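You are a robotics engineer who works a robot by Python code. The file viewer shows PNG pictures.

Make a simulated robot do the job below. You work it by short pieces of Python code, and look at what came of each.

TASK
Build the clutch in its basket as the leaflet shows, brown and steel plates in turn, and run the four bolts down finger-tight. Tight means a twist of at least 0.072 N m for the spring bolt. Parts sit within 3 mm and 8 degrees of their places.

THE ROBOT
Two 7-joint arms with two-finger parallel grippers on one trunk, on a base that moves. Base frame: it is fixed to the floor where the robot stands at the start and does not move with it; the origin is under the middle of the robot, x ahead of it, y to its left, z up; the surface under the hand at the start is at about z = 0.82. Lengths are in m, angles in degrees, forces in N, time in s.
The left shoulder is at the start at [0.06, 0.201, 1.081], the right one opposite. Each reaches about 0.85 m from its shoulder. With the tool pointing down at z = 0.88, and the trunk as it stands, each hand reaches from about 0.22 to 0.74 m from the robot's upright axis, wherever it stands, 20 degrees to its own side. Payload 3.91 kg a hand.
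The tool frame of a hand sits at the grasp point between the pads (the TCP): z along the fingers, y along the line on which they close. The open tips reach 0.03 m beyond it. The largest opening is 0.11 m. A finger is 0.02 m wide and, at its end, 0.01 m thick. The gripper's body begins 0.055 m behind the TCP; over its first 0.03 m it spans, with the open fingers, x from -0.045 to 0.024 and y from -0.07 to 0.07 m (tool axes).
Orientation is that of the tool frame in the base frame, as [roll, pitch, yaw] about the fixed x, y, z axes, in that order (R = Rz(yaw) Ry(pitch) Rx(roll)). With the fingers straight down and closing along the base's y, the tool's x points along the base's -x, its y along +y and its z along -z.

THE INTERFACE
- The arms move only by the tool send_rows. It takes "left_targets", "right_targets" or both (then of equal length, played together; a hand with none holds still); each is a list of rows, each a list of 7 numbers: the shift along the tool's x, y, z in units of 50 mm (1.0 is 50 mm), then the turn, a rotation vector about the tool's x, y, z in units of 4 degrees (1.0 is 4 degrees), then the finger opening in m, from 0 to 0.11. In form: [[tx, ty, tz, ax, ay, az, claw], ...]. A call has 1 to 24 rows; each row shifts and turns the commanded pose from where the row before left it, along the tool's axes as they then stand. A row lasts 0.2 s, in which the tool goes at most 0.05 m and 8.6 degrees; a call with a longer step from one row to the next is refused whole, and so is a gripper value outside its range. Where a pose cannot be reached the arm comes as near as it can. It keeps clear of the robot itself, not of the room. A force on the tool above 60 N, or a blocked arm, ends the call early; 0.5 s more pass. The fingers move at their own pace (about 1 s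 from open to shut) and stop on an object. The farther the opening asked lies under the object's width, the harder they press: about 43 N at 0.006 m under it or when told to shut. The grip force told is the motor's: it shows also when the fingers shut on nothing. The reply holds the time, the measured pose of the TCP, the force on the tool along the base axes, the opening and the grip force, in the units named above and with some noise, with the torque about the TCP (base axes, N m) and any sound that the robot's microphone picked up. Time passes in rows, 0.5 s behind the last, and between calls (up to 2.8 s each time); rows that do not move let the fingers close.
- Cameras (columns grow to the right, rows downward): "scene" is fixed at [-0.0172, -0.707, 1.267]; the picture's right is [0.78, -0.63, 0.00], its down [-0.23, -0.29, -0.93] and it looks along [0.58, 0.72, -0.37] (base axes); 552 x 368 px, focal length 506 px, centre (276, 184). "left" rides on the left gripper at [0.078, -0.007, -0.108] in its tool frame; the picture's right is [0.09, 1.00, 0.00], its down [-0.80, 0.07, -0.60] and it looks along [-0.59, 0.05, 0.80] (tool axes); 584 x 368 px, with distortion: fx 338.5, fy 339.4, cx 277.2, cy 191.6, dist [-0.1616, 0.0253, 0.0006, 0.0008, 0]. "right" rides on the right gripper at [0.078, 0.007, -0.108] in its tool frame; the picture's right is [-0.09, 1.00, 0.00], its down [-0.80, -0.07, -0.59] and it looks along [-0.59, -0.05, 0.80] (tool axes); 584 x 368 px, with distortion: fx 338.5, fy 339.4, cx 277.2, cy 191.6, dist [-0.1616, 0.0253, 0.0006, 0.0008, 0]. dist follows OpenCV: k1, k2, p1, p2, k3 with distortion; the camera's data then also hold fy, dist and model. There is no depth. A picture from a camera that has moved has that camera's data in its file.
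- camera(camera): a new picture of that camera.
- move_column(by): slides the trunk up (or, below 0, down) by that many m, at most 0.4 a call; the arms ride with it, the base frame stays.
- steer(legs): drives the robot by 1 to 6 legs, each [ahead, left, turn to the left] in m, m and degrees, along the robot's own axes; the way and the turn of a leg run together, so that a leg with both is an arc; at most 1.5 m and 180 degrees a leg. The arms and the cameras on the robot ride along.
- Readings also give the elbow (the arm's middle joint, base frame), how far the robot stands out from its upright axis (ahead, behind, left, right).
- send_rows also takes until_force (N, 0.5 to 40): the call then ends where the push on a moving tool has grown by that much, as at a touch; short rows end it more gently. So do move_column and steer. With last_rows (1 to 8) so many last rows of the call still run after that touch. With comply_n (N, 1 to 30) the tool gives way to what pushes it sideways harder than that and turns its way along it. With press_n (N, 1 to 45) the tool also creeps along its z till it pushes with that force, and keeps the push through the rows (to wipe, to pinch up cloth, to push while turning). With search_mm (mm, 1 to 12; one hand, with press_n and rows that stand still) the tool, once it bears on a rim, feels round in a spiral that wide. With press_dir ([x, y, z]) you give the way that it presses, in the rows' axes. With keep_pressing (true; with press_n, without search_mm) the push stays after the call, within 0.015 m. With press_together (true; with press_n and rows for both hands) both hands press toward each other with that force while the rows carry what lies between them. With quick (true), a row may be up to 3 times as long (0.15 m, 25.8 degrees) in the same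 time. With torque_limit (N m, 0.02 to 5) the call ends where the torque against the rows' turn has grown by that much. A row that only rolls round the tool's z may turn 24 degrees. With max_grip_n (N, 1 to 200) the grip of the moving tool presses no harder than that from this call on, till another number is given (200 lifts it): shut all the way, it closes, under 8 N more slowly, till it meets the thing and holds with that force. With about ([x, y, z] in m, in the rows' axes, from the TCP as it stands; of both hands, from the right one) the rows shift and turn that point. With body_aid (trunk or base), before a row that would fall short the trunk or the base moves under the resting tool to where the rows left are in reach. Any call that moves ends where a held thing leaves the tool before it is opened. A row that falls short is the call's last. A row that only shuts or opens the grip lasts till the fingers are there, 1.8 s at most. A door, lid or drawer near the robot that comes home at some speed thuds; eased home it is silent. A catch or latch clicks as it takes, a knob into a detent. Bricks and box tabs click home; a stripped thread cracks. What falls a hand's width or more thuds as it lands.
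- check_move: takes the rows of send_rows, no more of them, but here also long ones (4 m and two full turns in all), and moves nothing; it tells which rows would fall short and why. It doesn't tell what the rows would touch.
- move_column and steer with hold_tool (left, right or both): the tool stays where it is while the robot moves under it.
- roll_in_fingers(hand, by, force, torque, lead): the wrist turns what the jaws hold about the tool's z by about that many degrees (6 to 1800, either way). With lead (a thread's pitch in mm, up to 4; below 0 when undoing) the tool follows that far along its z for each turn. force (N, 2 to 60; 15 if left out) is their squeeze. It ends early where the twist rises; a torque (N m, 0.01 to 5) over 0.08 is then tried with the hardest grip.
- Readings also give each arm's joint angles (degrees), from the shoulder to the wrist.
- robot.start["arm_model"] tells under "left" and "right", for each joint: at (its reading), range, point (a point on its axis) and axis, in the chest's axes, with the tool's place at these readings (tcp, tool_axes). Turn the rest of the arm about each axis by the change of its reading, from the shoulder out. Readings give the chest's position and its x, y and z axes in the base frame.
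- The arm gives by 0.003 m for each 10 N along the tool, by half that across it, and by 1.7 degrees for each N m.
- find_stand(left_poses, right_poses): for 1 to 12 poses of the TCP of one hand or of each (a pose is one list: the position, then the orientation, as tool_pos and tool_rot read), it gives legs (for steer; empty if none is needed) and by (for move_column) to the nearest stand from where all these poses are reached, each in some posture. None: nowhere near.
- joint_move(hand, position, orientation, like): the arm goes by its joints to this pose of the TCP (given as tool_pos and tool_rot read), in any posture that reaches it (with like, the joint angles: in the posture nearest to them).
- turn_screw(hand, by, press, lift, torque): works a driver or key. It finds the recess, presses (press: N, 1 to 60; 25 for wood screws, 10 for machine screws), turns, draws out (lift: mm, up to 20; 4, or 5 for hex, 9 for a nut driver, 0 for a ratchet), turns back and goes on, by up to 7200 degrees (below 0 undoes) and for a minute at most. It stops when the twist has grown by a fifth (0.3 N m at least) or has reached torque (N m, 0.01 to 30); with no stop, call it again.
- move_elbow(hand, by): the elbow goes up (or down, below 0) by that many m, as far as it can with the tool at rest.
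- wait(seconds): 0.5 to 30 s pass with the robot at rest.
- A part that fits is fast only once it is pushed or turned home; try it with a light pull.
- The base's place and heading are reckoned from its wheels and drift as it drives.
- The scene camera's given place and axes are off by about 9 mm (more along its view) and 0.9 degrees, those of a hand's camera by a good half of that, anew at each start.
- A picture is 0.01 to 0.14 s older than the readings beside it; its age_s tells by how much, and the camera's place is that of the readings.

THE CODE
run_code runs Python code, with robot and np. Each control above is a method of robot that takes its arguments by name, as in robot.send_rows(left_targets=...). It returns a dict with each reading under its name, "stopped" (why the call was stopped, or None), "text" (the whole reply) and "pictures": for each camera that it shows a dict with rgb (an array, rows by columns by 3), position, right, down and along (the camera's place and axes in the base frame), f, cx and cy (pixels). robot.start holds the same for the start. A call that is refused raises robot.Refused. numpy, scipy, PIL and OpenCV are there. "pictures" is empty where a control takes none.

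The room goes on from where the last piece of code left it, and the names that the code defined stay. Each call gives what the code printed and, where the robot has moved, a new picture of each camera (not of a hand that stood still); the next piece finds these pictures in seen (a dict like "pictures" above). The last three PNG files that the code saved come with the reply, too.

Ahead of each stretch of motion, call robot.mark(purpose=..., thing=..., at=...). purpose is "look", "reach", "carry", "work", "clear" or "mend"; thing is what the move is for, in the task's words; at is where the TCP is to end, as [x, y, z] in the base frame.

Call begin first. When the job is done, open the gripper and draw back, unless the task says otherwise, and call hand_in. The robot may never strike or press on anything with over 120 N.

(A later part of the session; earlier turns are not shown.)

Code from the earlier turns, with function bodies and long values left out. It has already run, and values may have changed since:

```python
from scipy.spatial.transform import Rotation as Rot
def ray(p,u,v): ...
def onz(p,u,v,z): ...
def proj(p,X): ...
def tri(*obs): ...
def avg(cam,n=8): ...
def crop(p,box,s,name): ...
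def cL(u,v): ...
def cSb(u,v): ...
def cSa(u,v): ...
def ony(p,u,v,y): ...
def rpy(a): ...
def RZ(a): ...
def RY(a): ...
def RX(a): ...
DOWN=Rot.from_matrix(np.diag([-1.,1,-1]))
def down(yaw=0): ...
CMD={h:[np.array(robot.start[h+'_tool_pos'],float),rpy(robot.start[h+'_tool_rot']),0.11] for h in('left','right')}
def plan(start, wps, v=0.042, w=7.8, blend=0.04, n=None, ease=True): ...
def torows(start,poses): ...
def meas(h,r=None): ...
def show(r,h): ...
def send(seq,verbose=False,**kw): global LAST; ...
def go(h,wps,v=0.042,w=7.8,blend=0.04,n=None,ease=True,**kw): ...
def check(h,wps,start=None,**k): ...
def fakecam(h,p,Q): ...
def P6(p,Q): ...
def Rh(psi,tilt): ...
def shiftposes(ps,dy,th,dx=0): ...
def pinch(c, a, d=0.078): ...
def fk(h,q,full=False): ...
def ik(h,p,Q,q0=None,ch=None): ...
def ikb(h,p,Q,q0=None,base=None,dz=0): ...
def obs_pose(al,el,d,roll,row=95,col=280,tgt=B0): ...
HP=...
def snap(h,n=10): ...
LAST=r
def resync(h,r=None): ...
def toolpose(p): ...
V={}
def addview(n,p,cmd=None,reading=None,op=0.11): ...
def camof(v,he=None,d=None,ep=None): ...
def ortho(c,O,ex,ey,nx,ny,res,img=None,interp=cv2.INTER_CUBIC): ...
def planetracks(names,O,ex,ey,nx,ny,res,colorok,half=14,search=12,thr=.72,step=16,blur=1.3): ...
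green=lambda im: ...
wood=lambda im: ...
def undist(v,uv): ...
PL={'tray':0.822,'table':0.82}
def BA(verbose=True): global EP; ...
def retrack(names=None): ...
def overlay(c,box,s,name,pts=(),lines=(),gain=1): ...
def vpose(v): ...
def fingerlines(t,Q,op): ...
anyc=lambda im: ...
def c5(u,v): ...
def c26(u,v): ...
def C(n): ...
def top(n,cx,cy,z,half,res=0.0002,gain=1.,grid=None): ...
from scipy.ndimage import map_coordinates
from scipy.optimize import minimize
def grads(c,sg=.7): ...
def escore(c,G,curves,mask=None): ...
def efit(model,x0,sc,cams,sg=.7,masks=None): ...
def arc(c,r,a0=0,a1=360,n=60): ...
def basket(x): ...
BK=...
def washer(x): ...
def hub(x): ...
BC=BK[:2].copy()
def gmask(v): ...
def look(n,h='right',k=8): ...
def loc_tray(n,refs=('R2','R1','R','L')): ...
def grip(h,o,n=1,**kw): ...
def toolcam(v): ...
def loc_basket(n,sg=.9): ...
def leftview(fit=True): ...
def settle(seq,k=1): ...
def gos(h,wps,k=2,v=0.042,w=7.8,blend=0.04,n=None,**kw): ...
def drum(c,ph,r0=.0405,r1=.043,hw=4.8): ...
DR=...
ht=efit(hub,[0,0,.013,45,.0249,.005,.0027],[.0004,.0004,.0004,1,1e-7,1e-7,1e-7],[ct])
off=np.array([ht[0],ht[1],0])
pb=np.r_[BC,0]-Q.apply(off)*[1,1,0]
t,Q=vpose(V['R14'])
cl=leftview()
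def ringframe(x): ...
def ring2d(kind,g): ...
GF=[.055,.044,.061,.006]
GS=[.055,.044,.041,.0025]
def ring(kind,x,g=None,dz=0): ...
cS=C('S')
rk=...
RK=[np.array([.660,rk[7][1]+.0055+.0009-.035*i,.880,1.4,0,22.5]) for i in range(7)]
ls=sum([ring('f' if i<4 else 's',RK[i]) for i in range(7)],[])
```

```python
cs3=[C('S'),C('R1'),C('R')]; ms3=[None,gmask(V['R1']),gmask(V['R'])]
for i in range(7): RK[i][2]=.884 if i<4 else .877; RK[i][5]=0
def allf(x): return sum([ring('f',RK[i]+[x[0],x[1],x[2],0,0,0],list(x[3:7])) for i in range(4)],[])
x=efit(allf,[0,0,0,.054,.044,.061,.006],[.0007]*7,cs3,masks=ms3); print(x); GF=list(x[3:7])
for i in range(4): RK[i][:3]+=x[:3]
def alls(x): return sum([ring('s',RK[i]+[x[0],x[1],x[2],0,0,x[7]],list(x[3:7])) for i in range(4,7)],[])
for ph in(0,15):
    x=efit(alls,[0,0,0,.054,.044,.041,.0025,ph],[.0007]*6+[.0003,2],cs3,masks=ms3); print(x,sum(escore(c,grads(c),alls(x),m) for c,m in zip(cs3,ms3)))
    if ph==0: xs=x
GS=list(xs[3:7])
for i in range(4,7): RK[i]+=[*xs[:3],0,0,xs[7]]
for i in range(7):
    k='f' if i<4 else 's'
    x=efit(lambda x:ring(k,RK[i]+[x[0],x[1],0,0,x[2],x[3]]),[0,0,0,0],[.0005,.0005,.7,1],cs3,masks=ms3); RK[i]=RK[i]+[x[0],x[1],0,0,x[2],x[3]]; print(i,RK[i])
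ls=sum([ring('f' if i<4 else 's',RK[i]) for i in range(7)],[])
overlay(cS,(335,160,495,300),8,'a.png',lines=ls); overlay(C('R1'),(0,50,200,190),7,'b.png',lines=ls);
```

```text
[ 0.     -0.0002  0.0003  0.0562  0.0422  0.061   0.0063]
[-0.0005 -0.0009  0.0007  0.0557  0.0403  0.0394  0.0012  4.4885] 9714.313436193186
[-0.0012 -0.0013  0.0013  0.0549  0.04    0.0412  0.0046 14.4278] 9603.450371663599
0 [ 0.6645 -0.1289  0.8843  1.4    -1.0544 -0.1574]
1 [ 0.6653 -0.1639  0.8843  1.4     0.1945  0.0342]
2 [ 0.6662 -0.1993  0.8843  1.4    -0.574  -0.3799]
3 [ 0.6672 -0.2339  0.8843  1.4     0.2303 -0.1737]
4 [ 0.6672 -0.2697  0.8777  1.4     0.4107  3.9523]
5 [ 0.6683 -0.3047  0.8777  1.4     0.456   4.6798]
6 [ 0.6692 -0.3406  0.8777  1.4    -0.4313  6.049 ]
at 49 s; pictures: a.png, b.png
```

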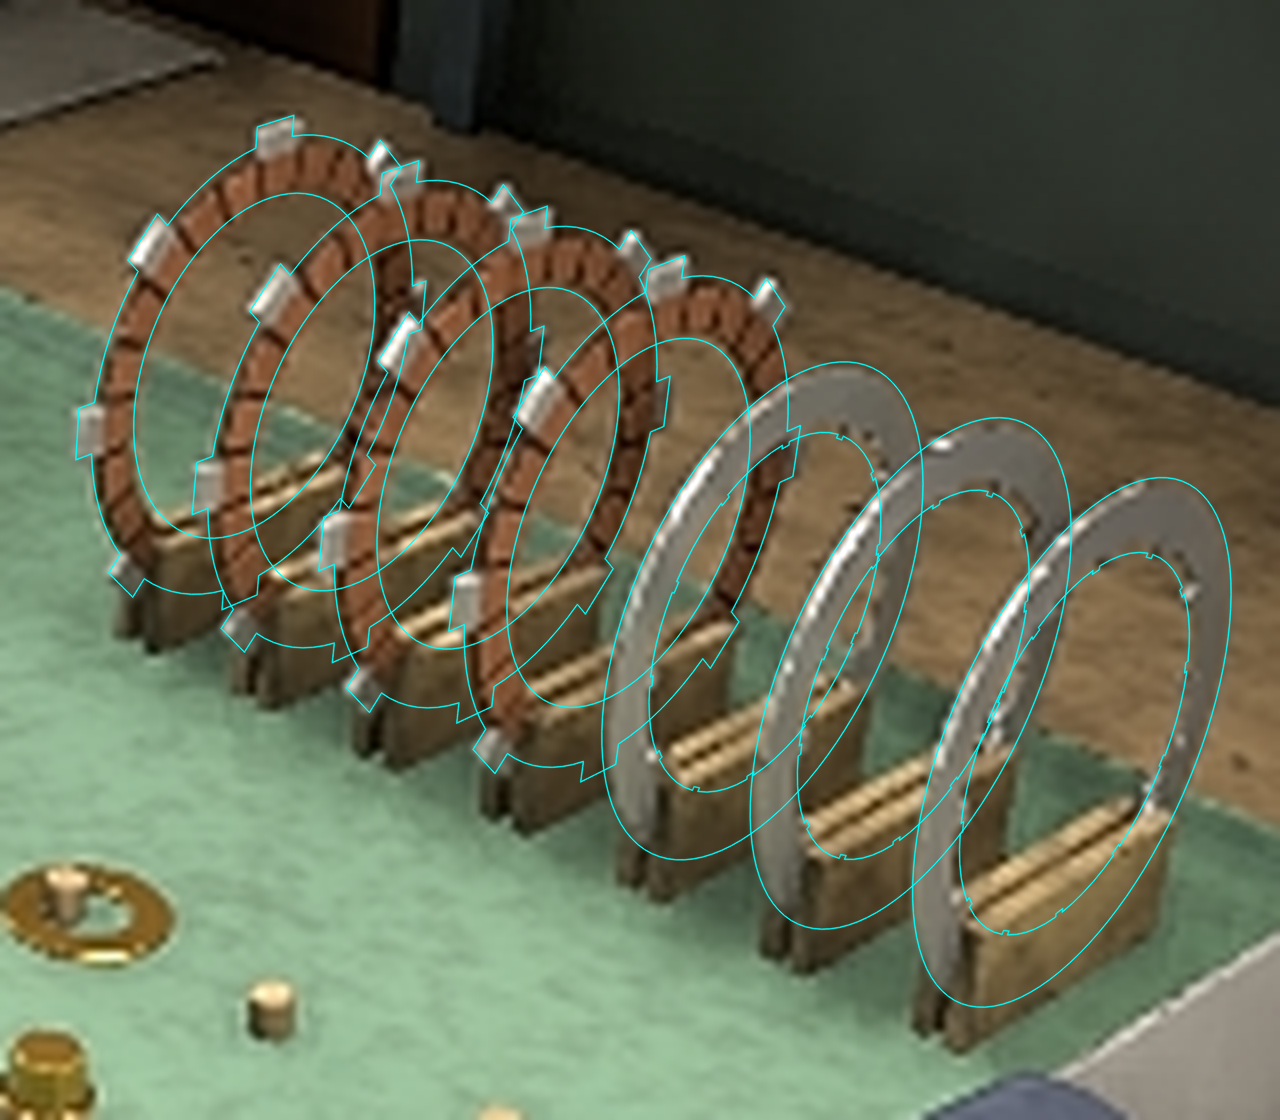

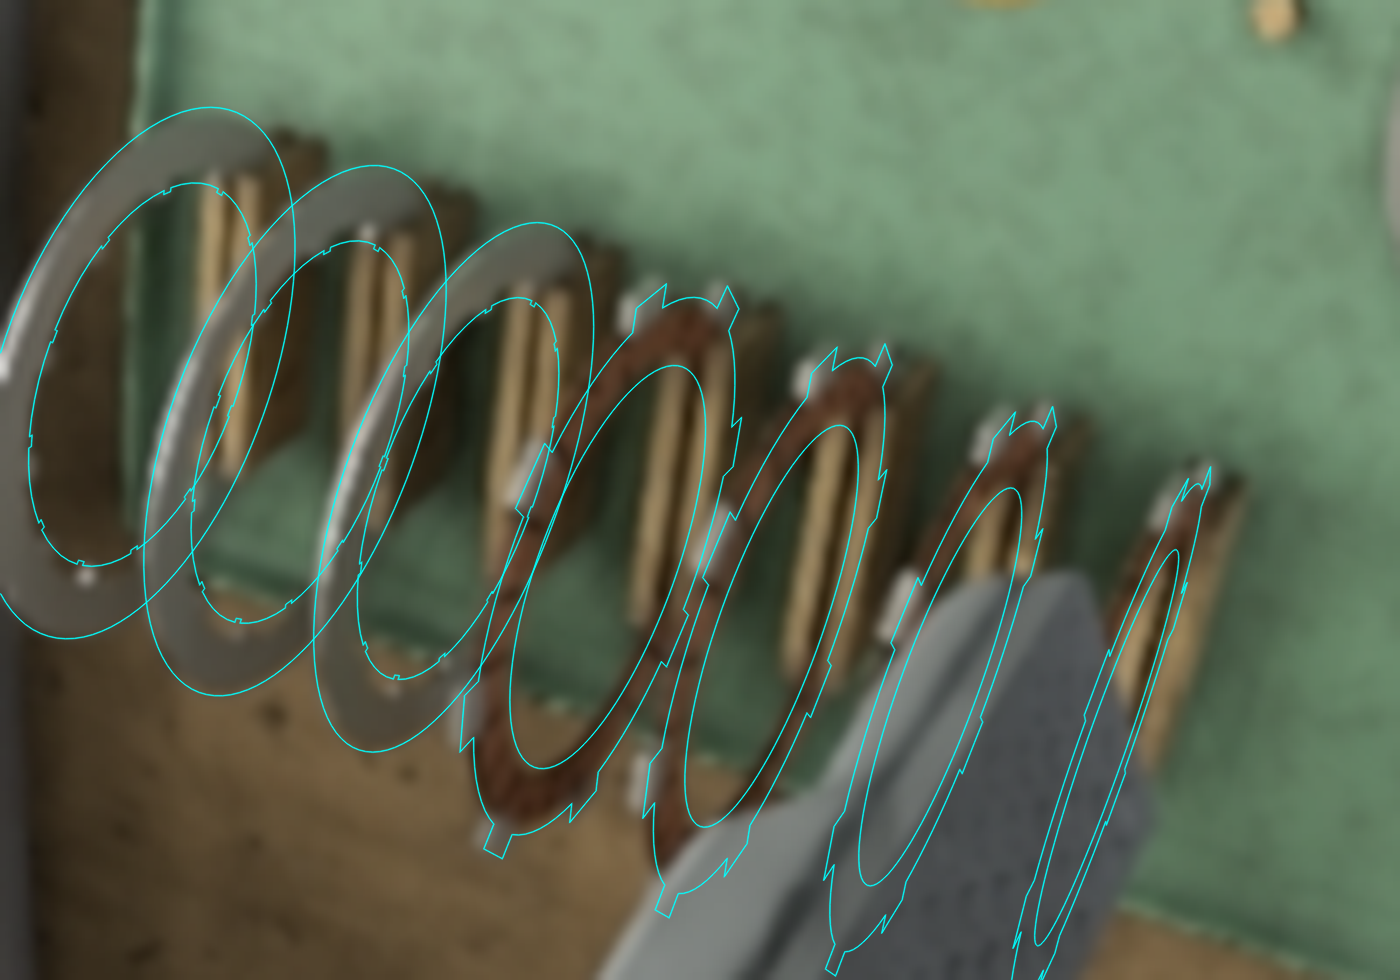

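```python
GF=[.0545,.044,.061,.0058]; GS=[.0545,.0435,.041,.0025]
p0_,Q0=CMD['right'][:2]
robot.mark(purpose='clear',thing='hub',at=list(p0_+[0,0,.03]))
r=send({'right':[(p0_,Q0,.068)]+plan([p0_,Q0,.068],[(p0_+[0,0,.03],None,.068)],v=.02,ease=False)},max_grip_n=200)
DD=.0755
def pinchpose(i,back=0,a=22.5):
    Q=RZ(1.4)*RY(-a)*DOWN; c=RK[i][:3]+RZ(1.4).apply([0,-.05*np.sin(np.radians(RK[i][4])),0])
    return c-Q.apply([0,0,DD+back]),Q
pg,Qg=pinchpose(0)
wps=[(CMD['right'][0]+[0.01,-.04,.035],None,.06),(pinchpose(0,.06)[0]+[0,.02,0],Qg,.02),(pinchpose(0,.016)[0],Qg,.018)]
check('right',wps)
robot.mark(purpose='reach',thing='brown plate',at=list(pg))
r=gos('right',wps)
look('R15'); loc_tray('R15')
overlay(C('R15'),(150,0,410,230),5,'a.png',lines=ring('f',RK[0],dz=.0015)+ring('f',RK[0],dz=-.0015)+ring('f',RK[1]));
cl=leftview(); HBs=efit(hub,[*BC,.9128,BK[3],.0249,.005,.0027],[.0004,.0004,1e-7,1,1e-7,1e-7,1e-7],[cl]); print(HBs)
overlay(cl,(170,10,350,170),6,'b.png',lines=hub(HBs)+drum(np.r_[HBs[:2],.8886],HBs[3],*DR[1:4]));
```

```text
right t 50.3 pos [0.5091 0.286  0.9553] err mm [-0.5  1.9 -0.3] rot err [ 0.  0. -0.] F [-0.1, 0.7, 0.3] T [0.03, 0.02, -0.01] open 0.0675 grip 0.1 q [-30.0, 60.7, -17.3, 61.1, -4.1, 66.5, 17.8] stopped None
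["right joints allow a turn about the tool's z of: [180.0, -210.0]"]
every row is in reach
right t 54.8 pos [ 0.6288 -0.1279  0.969 ] err mm [-0.7  1.   0.2] rot err [0.2 0.  0.3] F [0.2, -0.1, 0.2] T [0.01, 0.02, -0.03] open 0.0185 grip 0.2 q [-3.1, 24.2, -33.9, 103.4, -10.4, 24.4, 8.8] stopped None
["right joints allow a turn about the tool's z of: [220.0, -210.0]"]
R15 92 res 0.37 pose [ 0.6298 -0.128   0.9678] -cmd mm [ 0.2  0.8 -1.1] rot-cmd [0.17 0.05 0.24]
[ 0.51    0.2845  0.9128 -9.9906  0.0249  0.005   0.0027]
at 55 s; pictures: scene, right, a.png, b.png
```

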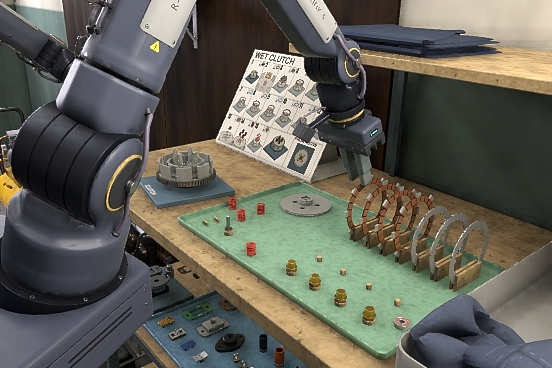

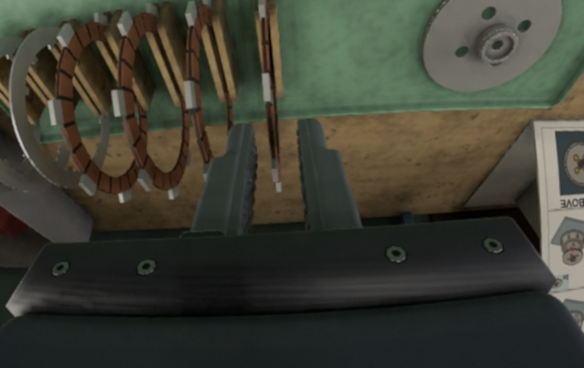

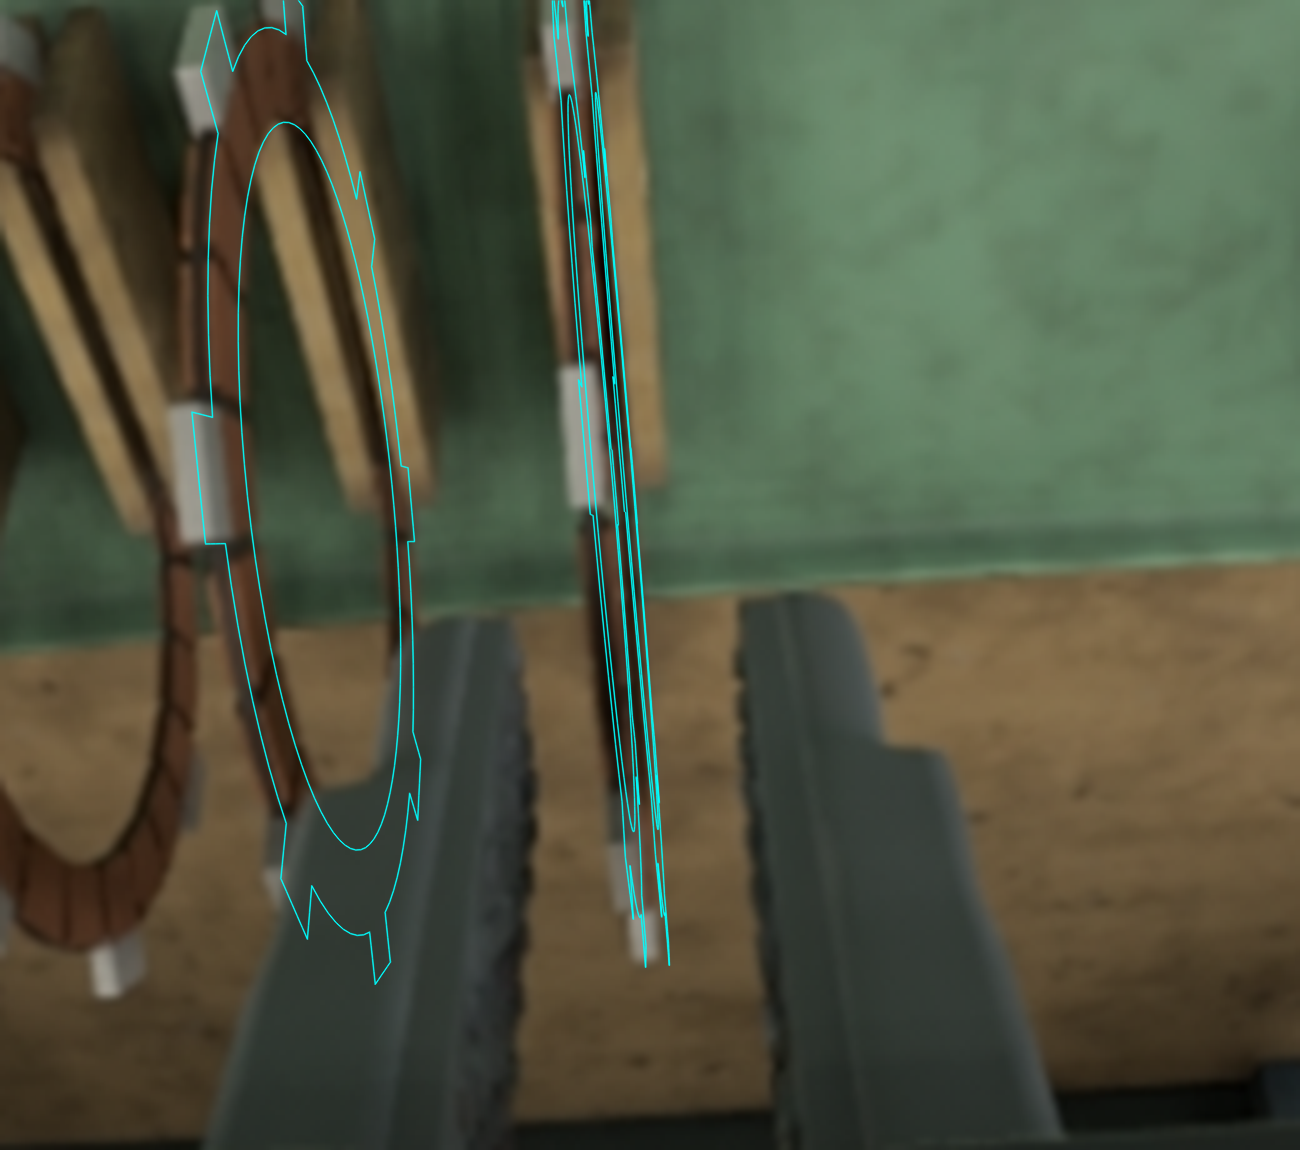

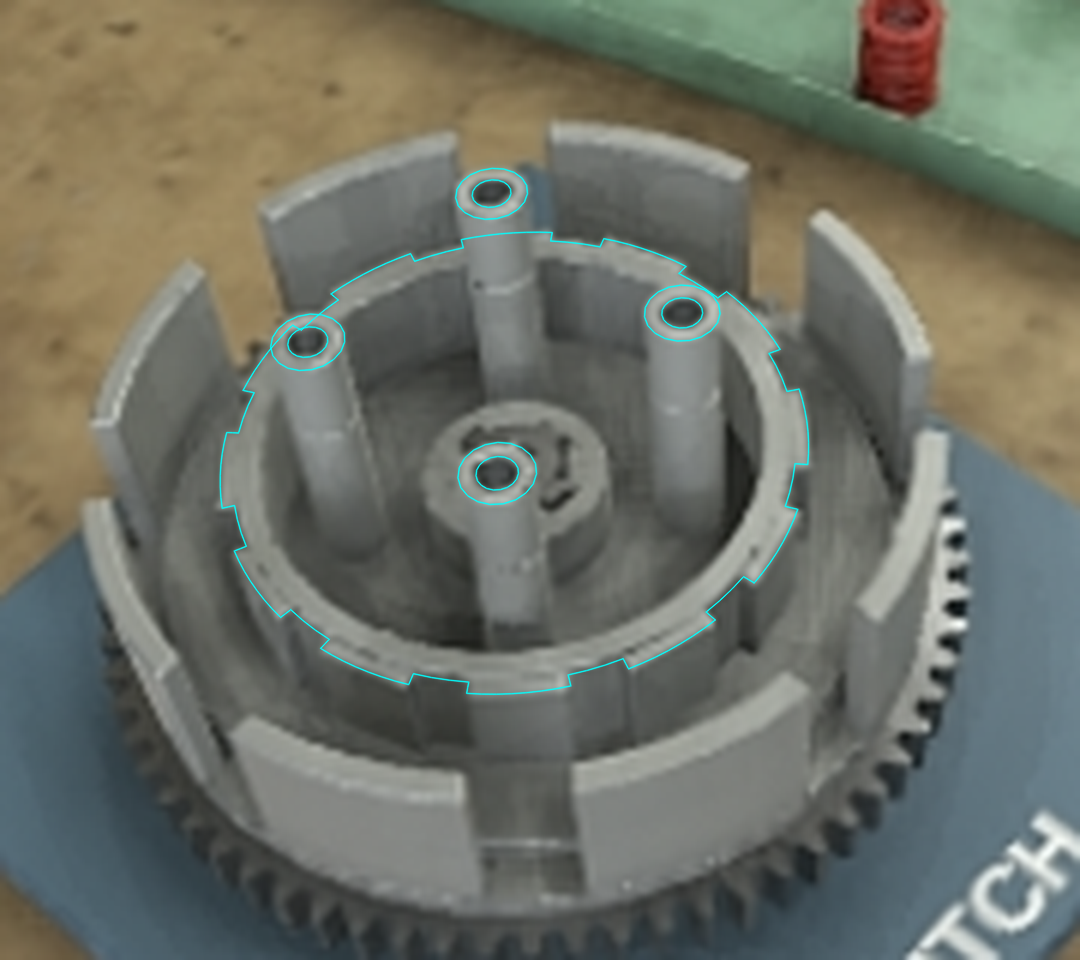

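```python
def ringsamples(kind,g):
    cs=ring2d(kind,g); P=[];T=[];N=[]
    for j,a in enumerate(cs):
        t=np.gradient(a,axis=0); t/=np.linalg.norm(t,axis=1,keepdims=True); n=np.c_[t[:,1],-t[:,0],0*t[:,0]]  # right of travel
        if kind=='f': sg=-1 if j==0 else (1 if j%4==1 else -1)
        else: sg=1 if j==0 else (-1 if j%4==1 else 1)
        P.append(a);T.append(t);N.append(n*sg)
    return np.vstack(P),np.vstack(T),np.vstack(N)
def ringvis(c,ctr,Q,smp,th):
    P,T,N=smp; P=ctr+Q.apply(P);T=Q.apply(T);N=Q.apply(N); ax=Q.apply([0,0,1.]); s=np.sign((c['position']-ctr)@ax)
    vis=((c['position']-P)*N).sum(1)>0
    return np.vstack([P+s*ax*th/2,(P-s*ax*th/2)[vis]]),np.vstack([T,T[vis]])
def pscore(c,G,P,T,m=None):
    u=proj(c,P); t=proj(c,P+T*1e-4)-u; n=np.c_[-t[:,1],t[:,0]]/(np.linalg.norm(t,axis=1)[:,None]+1e-9); yx=u.T[::-1]
    g=np.sqrt(np.linalg.norm([map_coordinates(G[0][k],yx,order=1)*n[:,0]+map_coordinates(G[1][k],yx,order=1)*n[:,1] for k in range(3)],axis=0)+1)
    if m is not None: g=g*map_coordinates(m,yx,order=0)
    return g.sum()
def nm_(f,n,maxfev=1500):
    return minimize(f,np.zeros(n),method='Nelder-Mead',options=dict(initial_simplex=np.vstack([np.zeros(n),np.eye(n)]),xatol=.02,fatol=.02,maxfev=maxfev)).x
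def ringdraw(c,ctr,Q,kind,g,th):
    s=np.sign((c['position']-ctr)@Q.apply([0,0,1.])); return [ctr+Q.apply(a+[0,0,s*th/2]) for a in ring2d(kind,g)]
TH={'f':.003,'s':.002}
cams=[C('R15'),C('S'),C('R1')]; Gs=[grads(c,.8) for c in cams]; ms=[gmask(V['R15']),None,gmask(V['R1'])]
def fitrack(i,cams,Gs,ms,phase=True):
    k='f' if i<4 else 's'; smp=ringsamples(k,GF if k=='f' else GS); sc=np.array([.0005,.0007,.0002,.3,.5,1 if phase else 0])
    z=nm_(lambda z:-sum(pscore(c,G,*ringvis(c,*ringframe(RK[i]+z*sc),smp,TH[k]),m) for c,G,m in zip(cams,Gs,ms))+3*(z[2]**2+z[3]**2),6); RK[i]=RK[i]+z*sc; print(i,RK[i])
for it in range(2):
    for i in range(4): fitrack(i,cams,Gs,ms)
    def f(z):
        g=np.array(GF)+z[:4]*.0004; smp=ringsamples('f',list(g))
        return -sum(pscore(c,G,*ringvis(c,*ringframe(RK[i]),smp,TH['f']),m) for c,G,m in zip(cams[:1],Gs,ms) for i in (2,3))
    z=nm_(f,4); GF=list(np.array(GF)+z*.0004); print(np.array(GF))
c=cams[0]
overlay(c,(0,0,320,230),5,'a.png',lines=sum([ringdraw(c,*ringframe(RK[i]),'f',GF,.003) for i in range(4)],[]));
```

```text
0 [ 0.6645 -0.1299  0.8843  1.35   -0.5642  0.4779]
1 [ 0.6647 -0.1645  0.8846  1.8286 -0.2375  0.3952]
2 [ 0.6658 -0.1997  0.8843  1.6159 -0.029   0.0904]
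3 [ 0.6664 -0.2348  0.8843  1.2585 -0.5442 -0.3753]
[0.055  0.0438 0.0606 0.0058]
0 [ 0.6632 -0.1299  0.8844  1.3798 -0.4531 -0.5717]
1 [ 0.6648 -0.1644  0.8847  2.0137 -0.2872  0.4851]
2 [ 0.6657 -0.1996  0.8844  1.6003 -0.007   0.0377]
3 [ 0.6665 -0.235   0.8842  1.2802 -0.5385 -0.3888]
[0.0549 0.0438 0.0605 0.0058]
at 55 s; pictures: a.png
```

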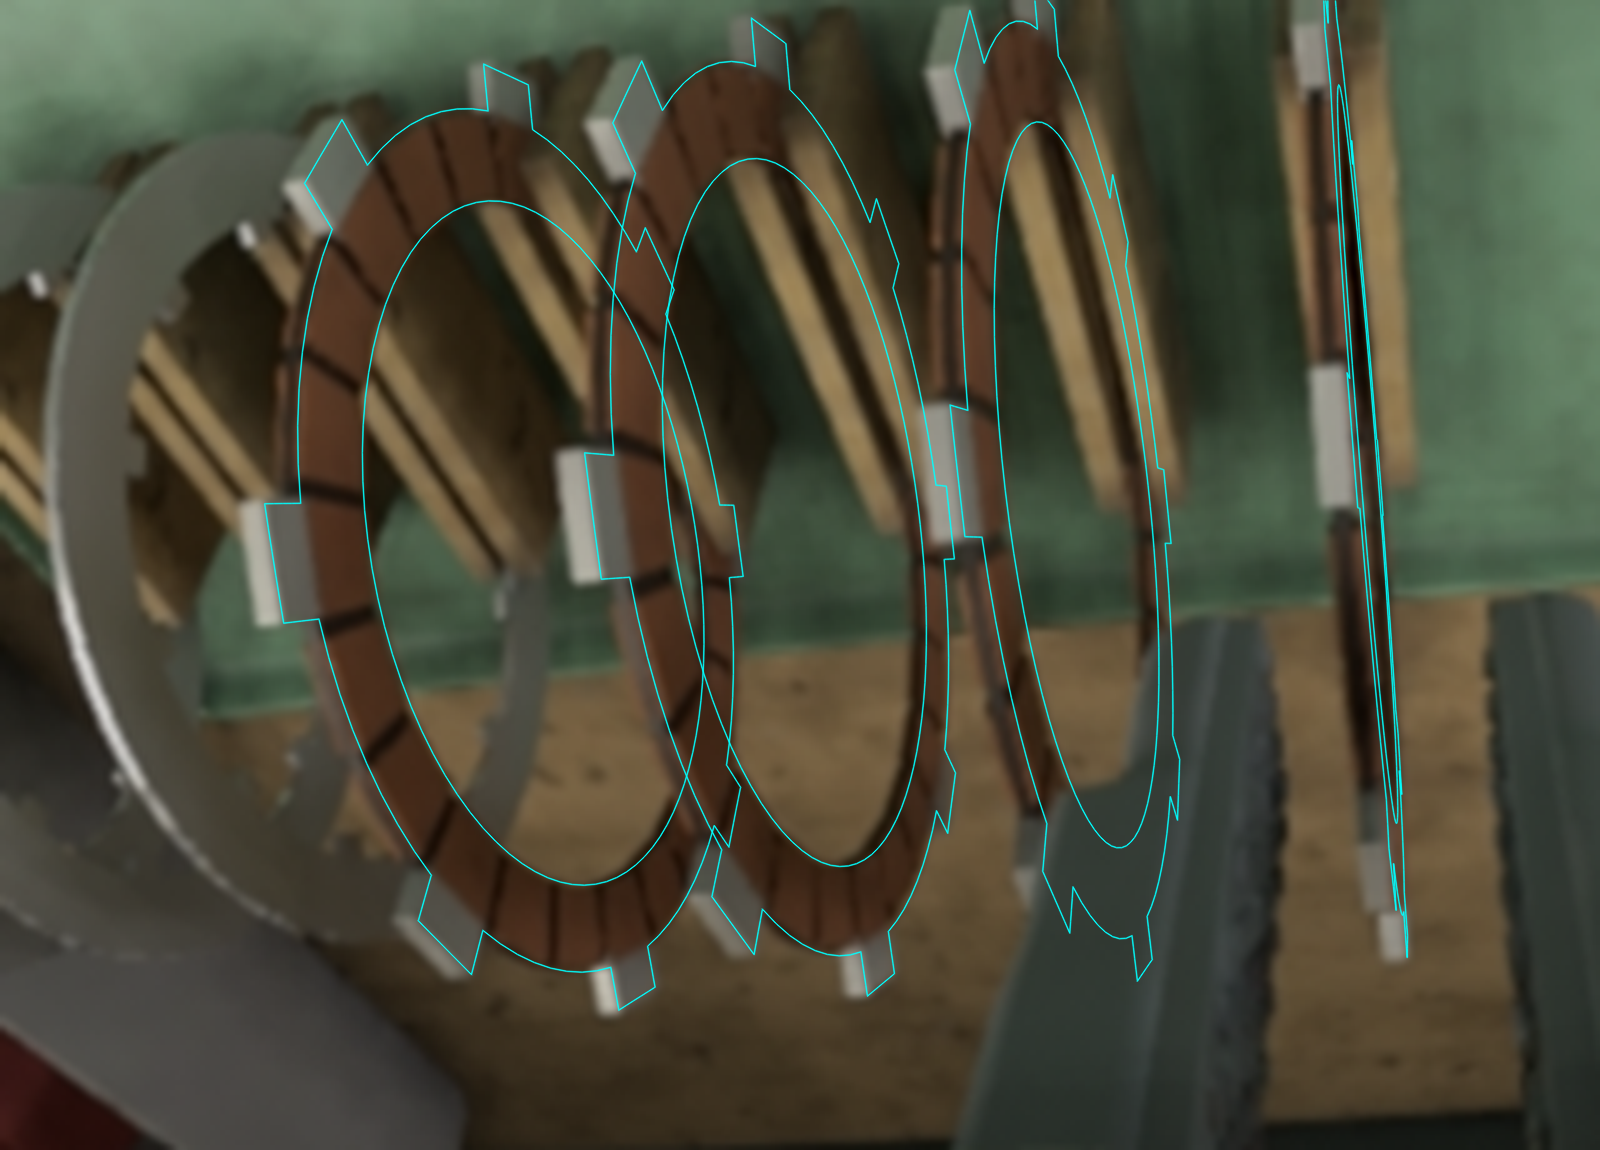

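```python
GF=[.055,.044,.061,.0059]
RK[0]=np.array([.6639,-.1299,.8843,1.4,-.4,0])
CMD['right'][0]=CMD['right'][0]+[0.0002,.0003,-.0005]
DD=.076
pg,Qg=pinchpose(0)
r=gos('right',[(pg,Qg,.014)],k=1,v=.008)
r=grip('right',0.0)
look('R16'); loc_tray('R16')
t,Q=vpose(V['R16']); print('plate in tool',Q.inv().apply(RK[0][:3]-t))
robot.mark(purpose='carry',thing='brown plate',at=[.527,.21,.915])
r=gos('right',[(CMD['right'][0]+[0,0,.045],None,0)],k=0,v=.016)
```

```text
right t 55.9 pos [ 0.6354 -0.1303  0.9564] err mm [ 0.6 -0.   1.9] rot err [0.2 0.  0.3] F [-0.6, 0.2, 0.3] T [-0.01, -0.02, -0.01] open 0.0147 grip 0.1 q [-0.5, 26.4, -32.4, 102.6, -9.2, 22.8, 7.4] stopped None
["right joints allow a turn about the tool's z of: [220.0, -220.0]"]
right t 56.7 pos [ 0.635  -0.13    0.9566] err mm [0.2 0.3 2.1] rot err [0.2 0.1 0.3] F [0.0, 0.4, 0.1] T [0.01, -0.01, -0.01] open 0.002 grip 43.0 q [-0.6, 26.3, -32.4, 102.7, -9.2, 22.8, 7.4] stopped None
["right joints allow a turn about the tool's z of: [220.0, -220.0]"]
R16 88 res 0.38 pose [ 0.635  -0.1303  0.9543] -cmd mm [ 0.2 -0.1 -0.2] rot-cmd [0.1  0.24 0.29]
plate in tool [-0.0002 -0.0006  0.0758]
right t 58.0 pos [ 0.6352 -0.1284  0.9999] err mm [0.4 1.9 0.4] rot err [0.2 0.1 0.3] F [-0.4, -0.2, -0.8] T [-0.01, 0.02, -0.03] open 0.002 grip 43.4 q [-4.8, 21.4, -34.4, 100.4, -11.5, 30.4, 9.0] stopped None
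["right joints allow a turn about the tool's z of: [220.0, -210.0]"]
at 58 s; pictures: scene, right
```

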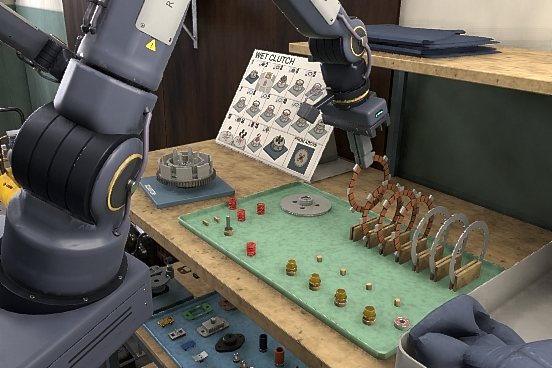

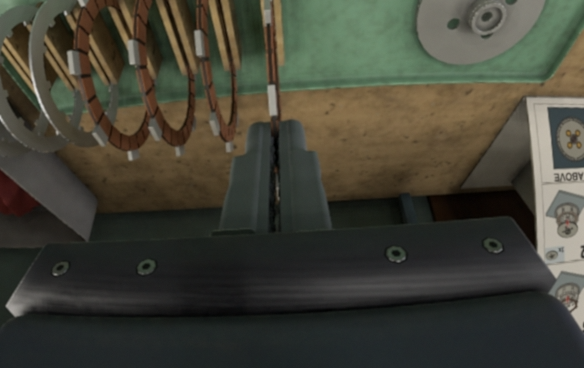

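```python
def platepose(psi,th,cz,s=0.0006,off=(0,0,.076)):
    Q=Rh(psi,th); c=np.r_[BC+s*np.array([np.cos(np.radians(psi)),np.sin(np.radians(psi))]),cz]
    return c-Q.apply(off),Q
PSI=BK[3]+112.5; off=np.array([-.0002,0,.0758])
def carrywps(psi,th,off,cz=.911,s=.0006):
    p,Q=platepose(psi,th,cz,s,off)
    return [(np.array([.562,.05,1.0]),Q,0),(p+[0,-.003,.05],Q,0),(p,Q,0)]
wps=carrywps(PSI,13,off)
sq=plan(CMD['right'],wps,blend=.025); q=LAST['right_joint angles']
RP=np.array([[.061*np.cos(a),0,.076+.061*np.sin(a)] for a in np.linspace(0,6.28,24)])
for p,Q,o in sq:
    X=p+Q.apply(RP); rr=np.linalg.norm(X[:,:2]-BC,axis=1); q,e=ikb('right',p,Q,q,base=[0,0,30.3])
    print(p.round(3),'low',X[:,2].min().round(3),'over basket',X[rr<.068,2].min().round(3) if (rr<.068).any() else '-','posts',X[rr<.043,2].min().round(3) if (rr<.043).any() else '-','body',(p+Q.apply(HP[4:]))[:,2].min().round(3),q.round(),round(e,1))
check('right',wps,blend=.025);
```

```text
[ 0.631 -0.122  1.   ] low 0.868 over basket - posts - body 1.038 [ -1.  21. -31. 100.  -7.  31.   5.] 0.0
[ 0.625 -0.107  1.   ] low 0.869 over basket - posts - body 1.031 [  5.  20. -25.  99.   2.  34.  -3.] 0.0
[ 0.619 -0.09   1.   ] low 0.872 over basket - posts - body 1.023 [ 10.  20. -19.  99.  11.  37. -11.] 0.0
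[ 0.612 -0.073  1.   ] low 0.877 over basket - posts - body 1.014 [ 15.  21. -14.  98.  19.  41. -19.] 0.0
[ 0.605 -0.057  1.   ] low 0.884 over basket - posts - body 1.005 [ 20.  22. -11.  97.  27.  45. -25.] 0.0
[ 0.598 -0.04   1.   ] low 0.893 over basket - posts - body 0.995 [ 24.  24.  -7.  96.  34.  50. -30.] 0.0
[ 0.591 -0.023  1.   ] low 0.904 over basket - posts - body 0.985 [ 27.  26.  -4.  96.  39.  54. -34.] 0.0
[ 0.585 -0.006  1.   ] low 0.917 over basket - posts - body 0.975 [ 29.  29.  -2.  95.  44.  59. -38.] 0.0
[0.578 0.011 1.   ] low 0.932 over basket - posts - body 0.965 [ 32.  32.   1.  94.  48.  63. -41.] 0.0
[0.571 0.027 1.   ] low 0.947 over basket - posts - body 0.956 [ 34.  36.   4.  93.  52.  67. -43.] 0.0
[0.563 0.05  0.999] low 0.962 over basket - posts - body 0.946 [ 34.  40.   7.  92.  55.  70. -46.] 0.0
[0.553 0.089 0.995] low 0.964 over basket 0.964 posts - body 0.939 [ 32.  43.   9.  93.  58.  67. -47.] 0.0
[0.544 0.129 0.989] low 0.958 over basket 0.958 posts 0.958 body 0.933 [ 28.  45.  11.  94.  61.  62. -48.] 0.0
[0.535 0.169 0.984] low 0.953 over basket 0.953 posts 0.953 body 0.928 [ 25.  47.  12.  94.  64.  57. -49.] 0.0
[0.527 0.206 0.97 ] low 0.94 over basket 0.94 posts - body 0.914 [ 22.  51.  14.  93.  66.  53. -51.] 0.0
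[0.526 0.212 0.942] low 0.912 over basket 0.912 posts - body 0.887 [ 22.  56.  14.  91.  67.  52. -54.] 0.0
[0.526 0.213 0.928] low 0.897 over basket 0.897 posts - body 0.872 [ 23.  58.  14.  90.  67.  52. -55.] 0.0
every row is in reach
at 58 s; pictures: scene
```

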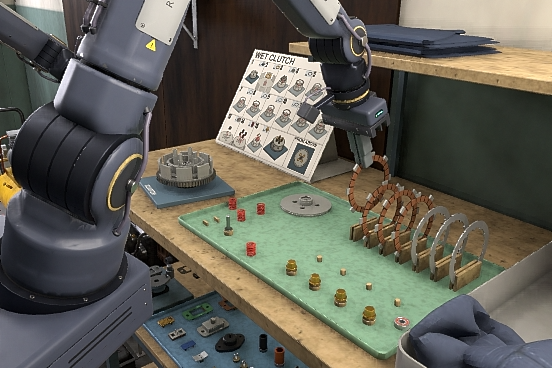

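```python
def dense(start,wps,v,w,blend):
    return [tuple(start)]+plan(start,wps,v,w,blend,n=400,ease=False)
def plan2(start,wps,v=.042,w=7.8,blend=.03,head=(.4,.8),tail=(.75,.5,.3,.15,.05)):
    D=dense(start,wps,v,w,blend)
    L_=sum(max(np.linalg.norm(b[0]-a[0])/v,np.degrees((a[1].inv()*b[1]).magnitude())/w) for a,b in zip(D,D[1:]))
    m=max(0,int(np.ceil(L_-sum(head)-sum(tail)))); wt=np.r_[head,np.ones(m),tail]; s=np.cumsum(wt)/wt.sum()*400; out=[]
    for x in s:
        j=min(int(x),399); f=x-j; a,b=D[j],D[j+1]
        out.append((a[0]+(b[0]-a[0])*f,a[1]*Rot.from_rotvec((a[1].inv()*b[1]).as_rotvec()*f),a[2]+(b[2]-a[2])*f))
    return out
def go2(h,wps,k=0,v=.042,w=7.8,blend=.03,head=(.4,.8),tail=(.75,.5,.3,.15,.05),**kw): return send({h:settle(plan2(CMD[h],wps,v,w,blend,head,tail),k)},**kw)
r=go2('right',wps,k=1)
def fitheld(kind,n,off,ph,cl,useright=True):
    # ring pose near the one the tool implies; returns centre, rotation
    t,Q=vpose(V[n]); c0=t+Q.apply(off); Q0=Q*RX(-90)*RZ(ph); smp=ringsamples(kind,GF if kind=='f' else GS)
    cams=[cl]+([C(n)] if useright else []); Gs=[grads(c,.7) for c in cams]; ms=[None,gmask(V[n])]
    def pose(z): return c0+z[:3]*.0005, Q0*Rot.from_rotvec(np.radians(z[3:]*[.3,.3,.7]))
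    z=nm_(lambda z:-sum(pscore(c,G,*ringvis(c,*pose(z),smp,TH[kind]),m) for c,G,m in zip(cams,Gs,ms))+.5*(z[2]**2+z[3]**2+z[4]**2),6)
    c,Qr=pose(z); return c,Qr
def report(kind,c,Qr,psi):
    u=np.array([np.cos(np.radians(psi)),np.sin(np.radians(psi))]); nrm=Qr.apply([0,0,1.]); nrm*=np.sign(nrm[2]); per=45 if kind=='f' else 30
    a=[Qr.apply([np.cos(np.radians(k*per)),np.sin(np.radians(k*per)),0]) for k in range(360//per)]
    e=np.mean([(np.degrees(np.arctan2(v[1],v[0]))-(BK[3] if kind=='f' else HBs[3])+per/2)%per-per/2 for v in a])
    d=c[:2]-(BC if kind=='f' else (BC+HBs[:2])/2)
    print('centre z %.4f along %.2f across %.2f mm; tilt %.1f roll %.1f; phase err %.2f'%(c[2],d@u*1e3,(u[0]*d[1]-u[1]*d[0])*1e3,np.degrees(np.arcsin(nrm[:2]@u)),np.degrees(np.arcsin(u[0]*nrm[1]-u[1]*nrm[0])),e)); return d,e
look('R17'); loc_basket('R17'); cl=leftview()
c,Qr=fitheld('f','R17',off,22.5,cl); report('f',c,Qr,PSI); t,Q=vpose(V['R17']); print(Q.inv().apply(c-t))
overlay(cl,(170,10,350,170),6,'a.png',lines=ringdraw(cl,c,Qr,'f',GF,.003)); overlay(C('R17'),(180,0,380,230),5,'b.png',lines=basket(BK));
```

```text
right t 62.4 pos [0.5262 0.2138 0.929 ] err mm [0.1 1.2 0.9] rot err [-0.1 -0.1  0.1] F [0.6, -0.3, 0.1] T [-0.03, 0.01, 0.0] open 0.002 grip 42.8 q [22.9, 57.2, 14.5, 91.0, 66.7, 50.9, -55.3] stopped None
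["right joints allow a turn about the tool's z of: [230.0, -200.0]"]
R17 pose [0.5257 0.2137 0.9271] -cmd mm [-0.4  1.1 -1. ] rot-cmd [-0.21 -0.07  0.38]
centre z 0.9098 along 1.57 across 0.60 mm; tilt 13.3 roll 0.0; phase err -0.04
[-0.0002  0.      0.0756]
at 62 s; pictures: scene, right, a.png, b.png
```

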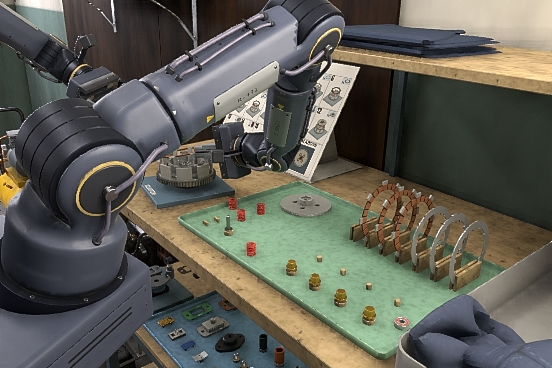

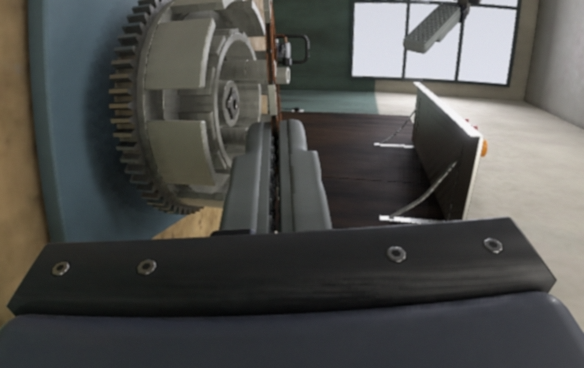

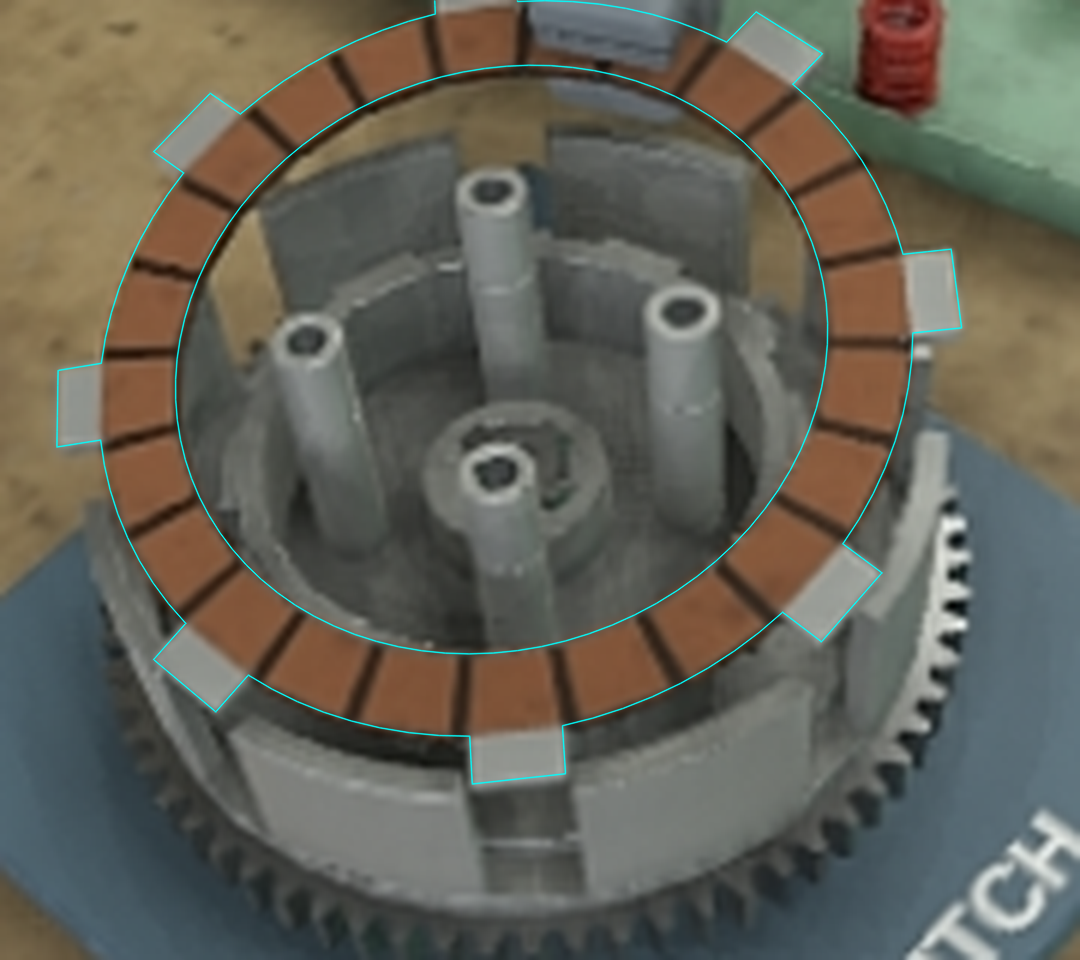

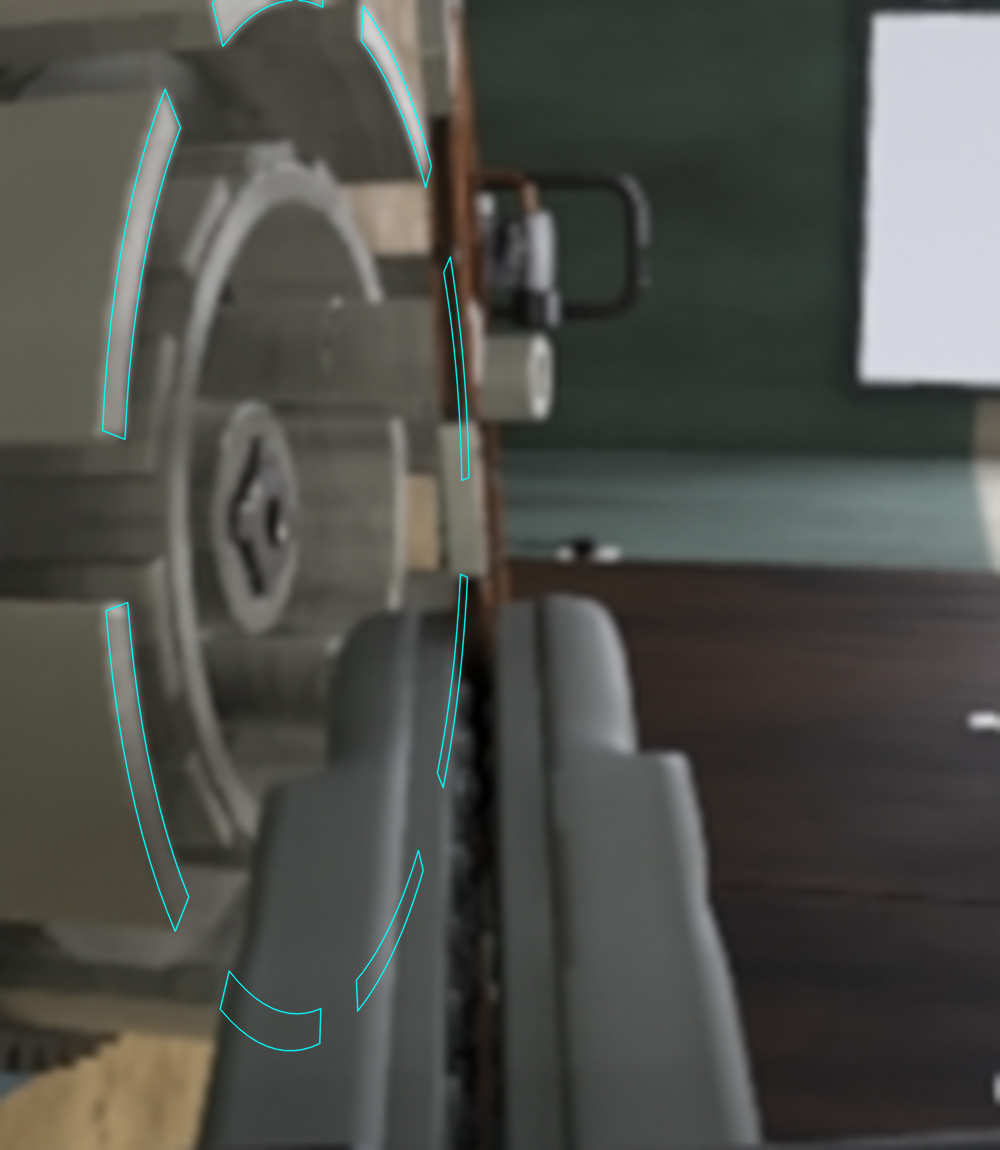

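```python
CMD['right'][0]=CMD['right'][0]+[-.0002,.0003,-.0007]
p,Q=platepose(PSI-.1,13,.8945,.0007,off)
r=go('right',[(p,Q,0)],v=.003,ease=False,until_force=2.5)
look('R18'); loc_basket('R18'); cl=leftview()
c,Qr=fitheld('f','R18',off,22.5,cl); report('f',c,Qr,PSI); t,Q=vpose(V['R18']); print(Q.inv().apply(c-t))
overlay(cl,(170,10,350,170),6,'a.png',lines=ringdraw(cl,c,Qr,'f',GF,.003)); overlay(C('R18'),(180,0,380,230),5,'b.png',lines=basket(BK),gain=1.4);
```

```text
right t 64.0 pos [0.5254 0.2133 0.9134] err mm [-0.5  0.6  1.8] rot err [-0.1 -0.1  0.1] F [-0.3, -0.5, -0.6] T [-0.05, -0.01, -0.01] open 0.002 grip 42.9 q [23.5, 59.3, 14.4, 90.1, 66.6, 50.8, -56.8] stopped None
["right joints allow a turn about the tool's z of: [230.0, -200.0]"]
R18 pose [0.5258 0.2113 0.9123] -cmd mm [-0.2 -1.3  0.7] rot-cmd [-0.16 -0.08 -0.01]
centre z 0.8947 along 1.10 across 0.23 mm; tilt 12.8 roll -0.2; phase err -0.12
[-0.0004  0.0001  0.0775]
at 64 s; pictures: scene, right, a.png, b.png
```

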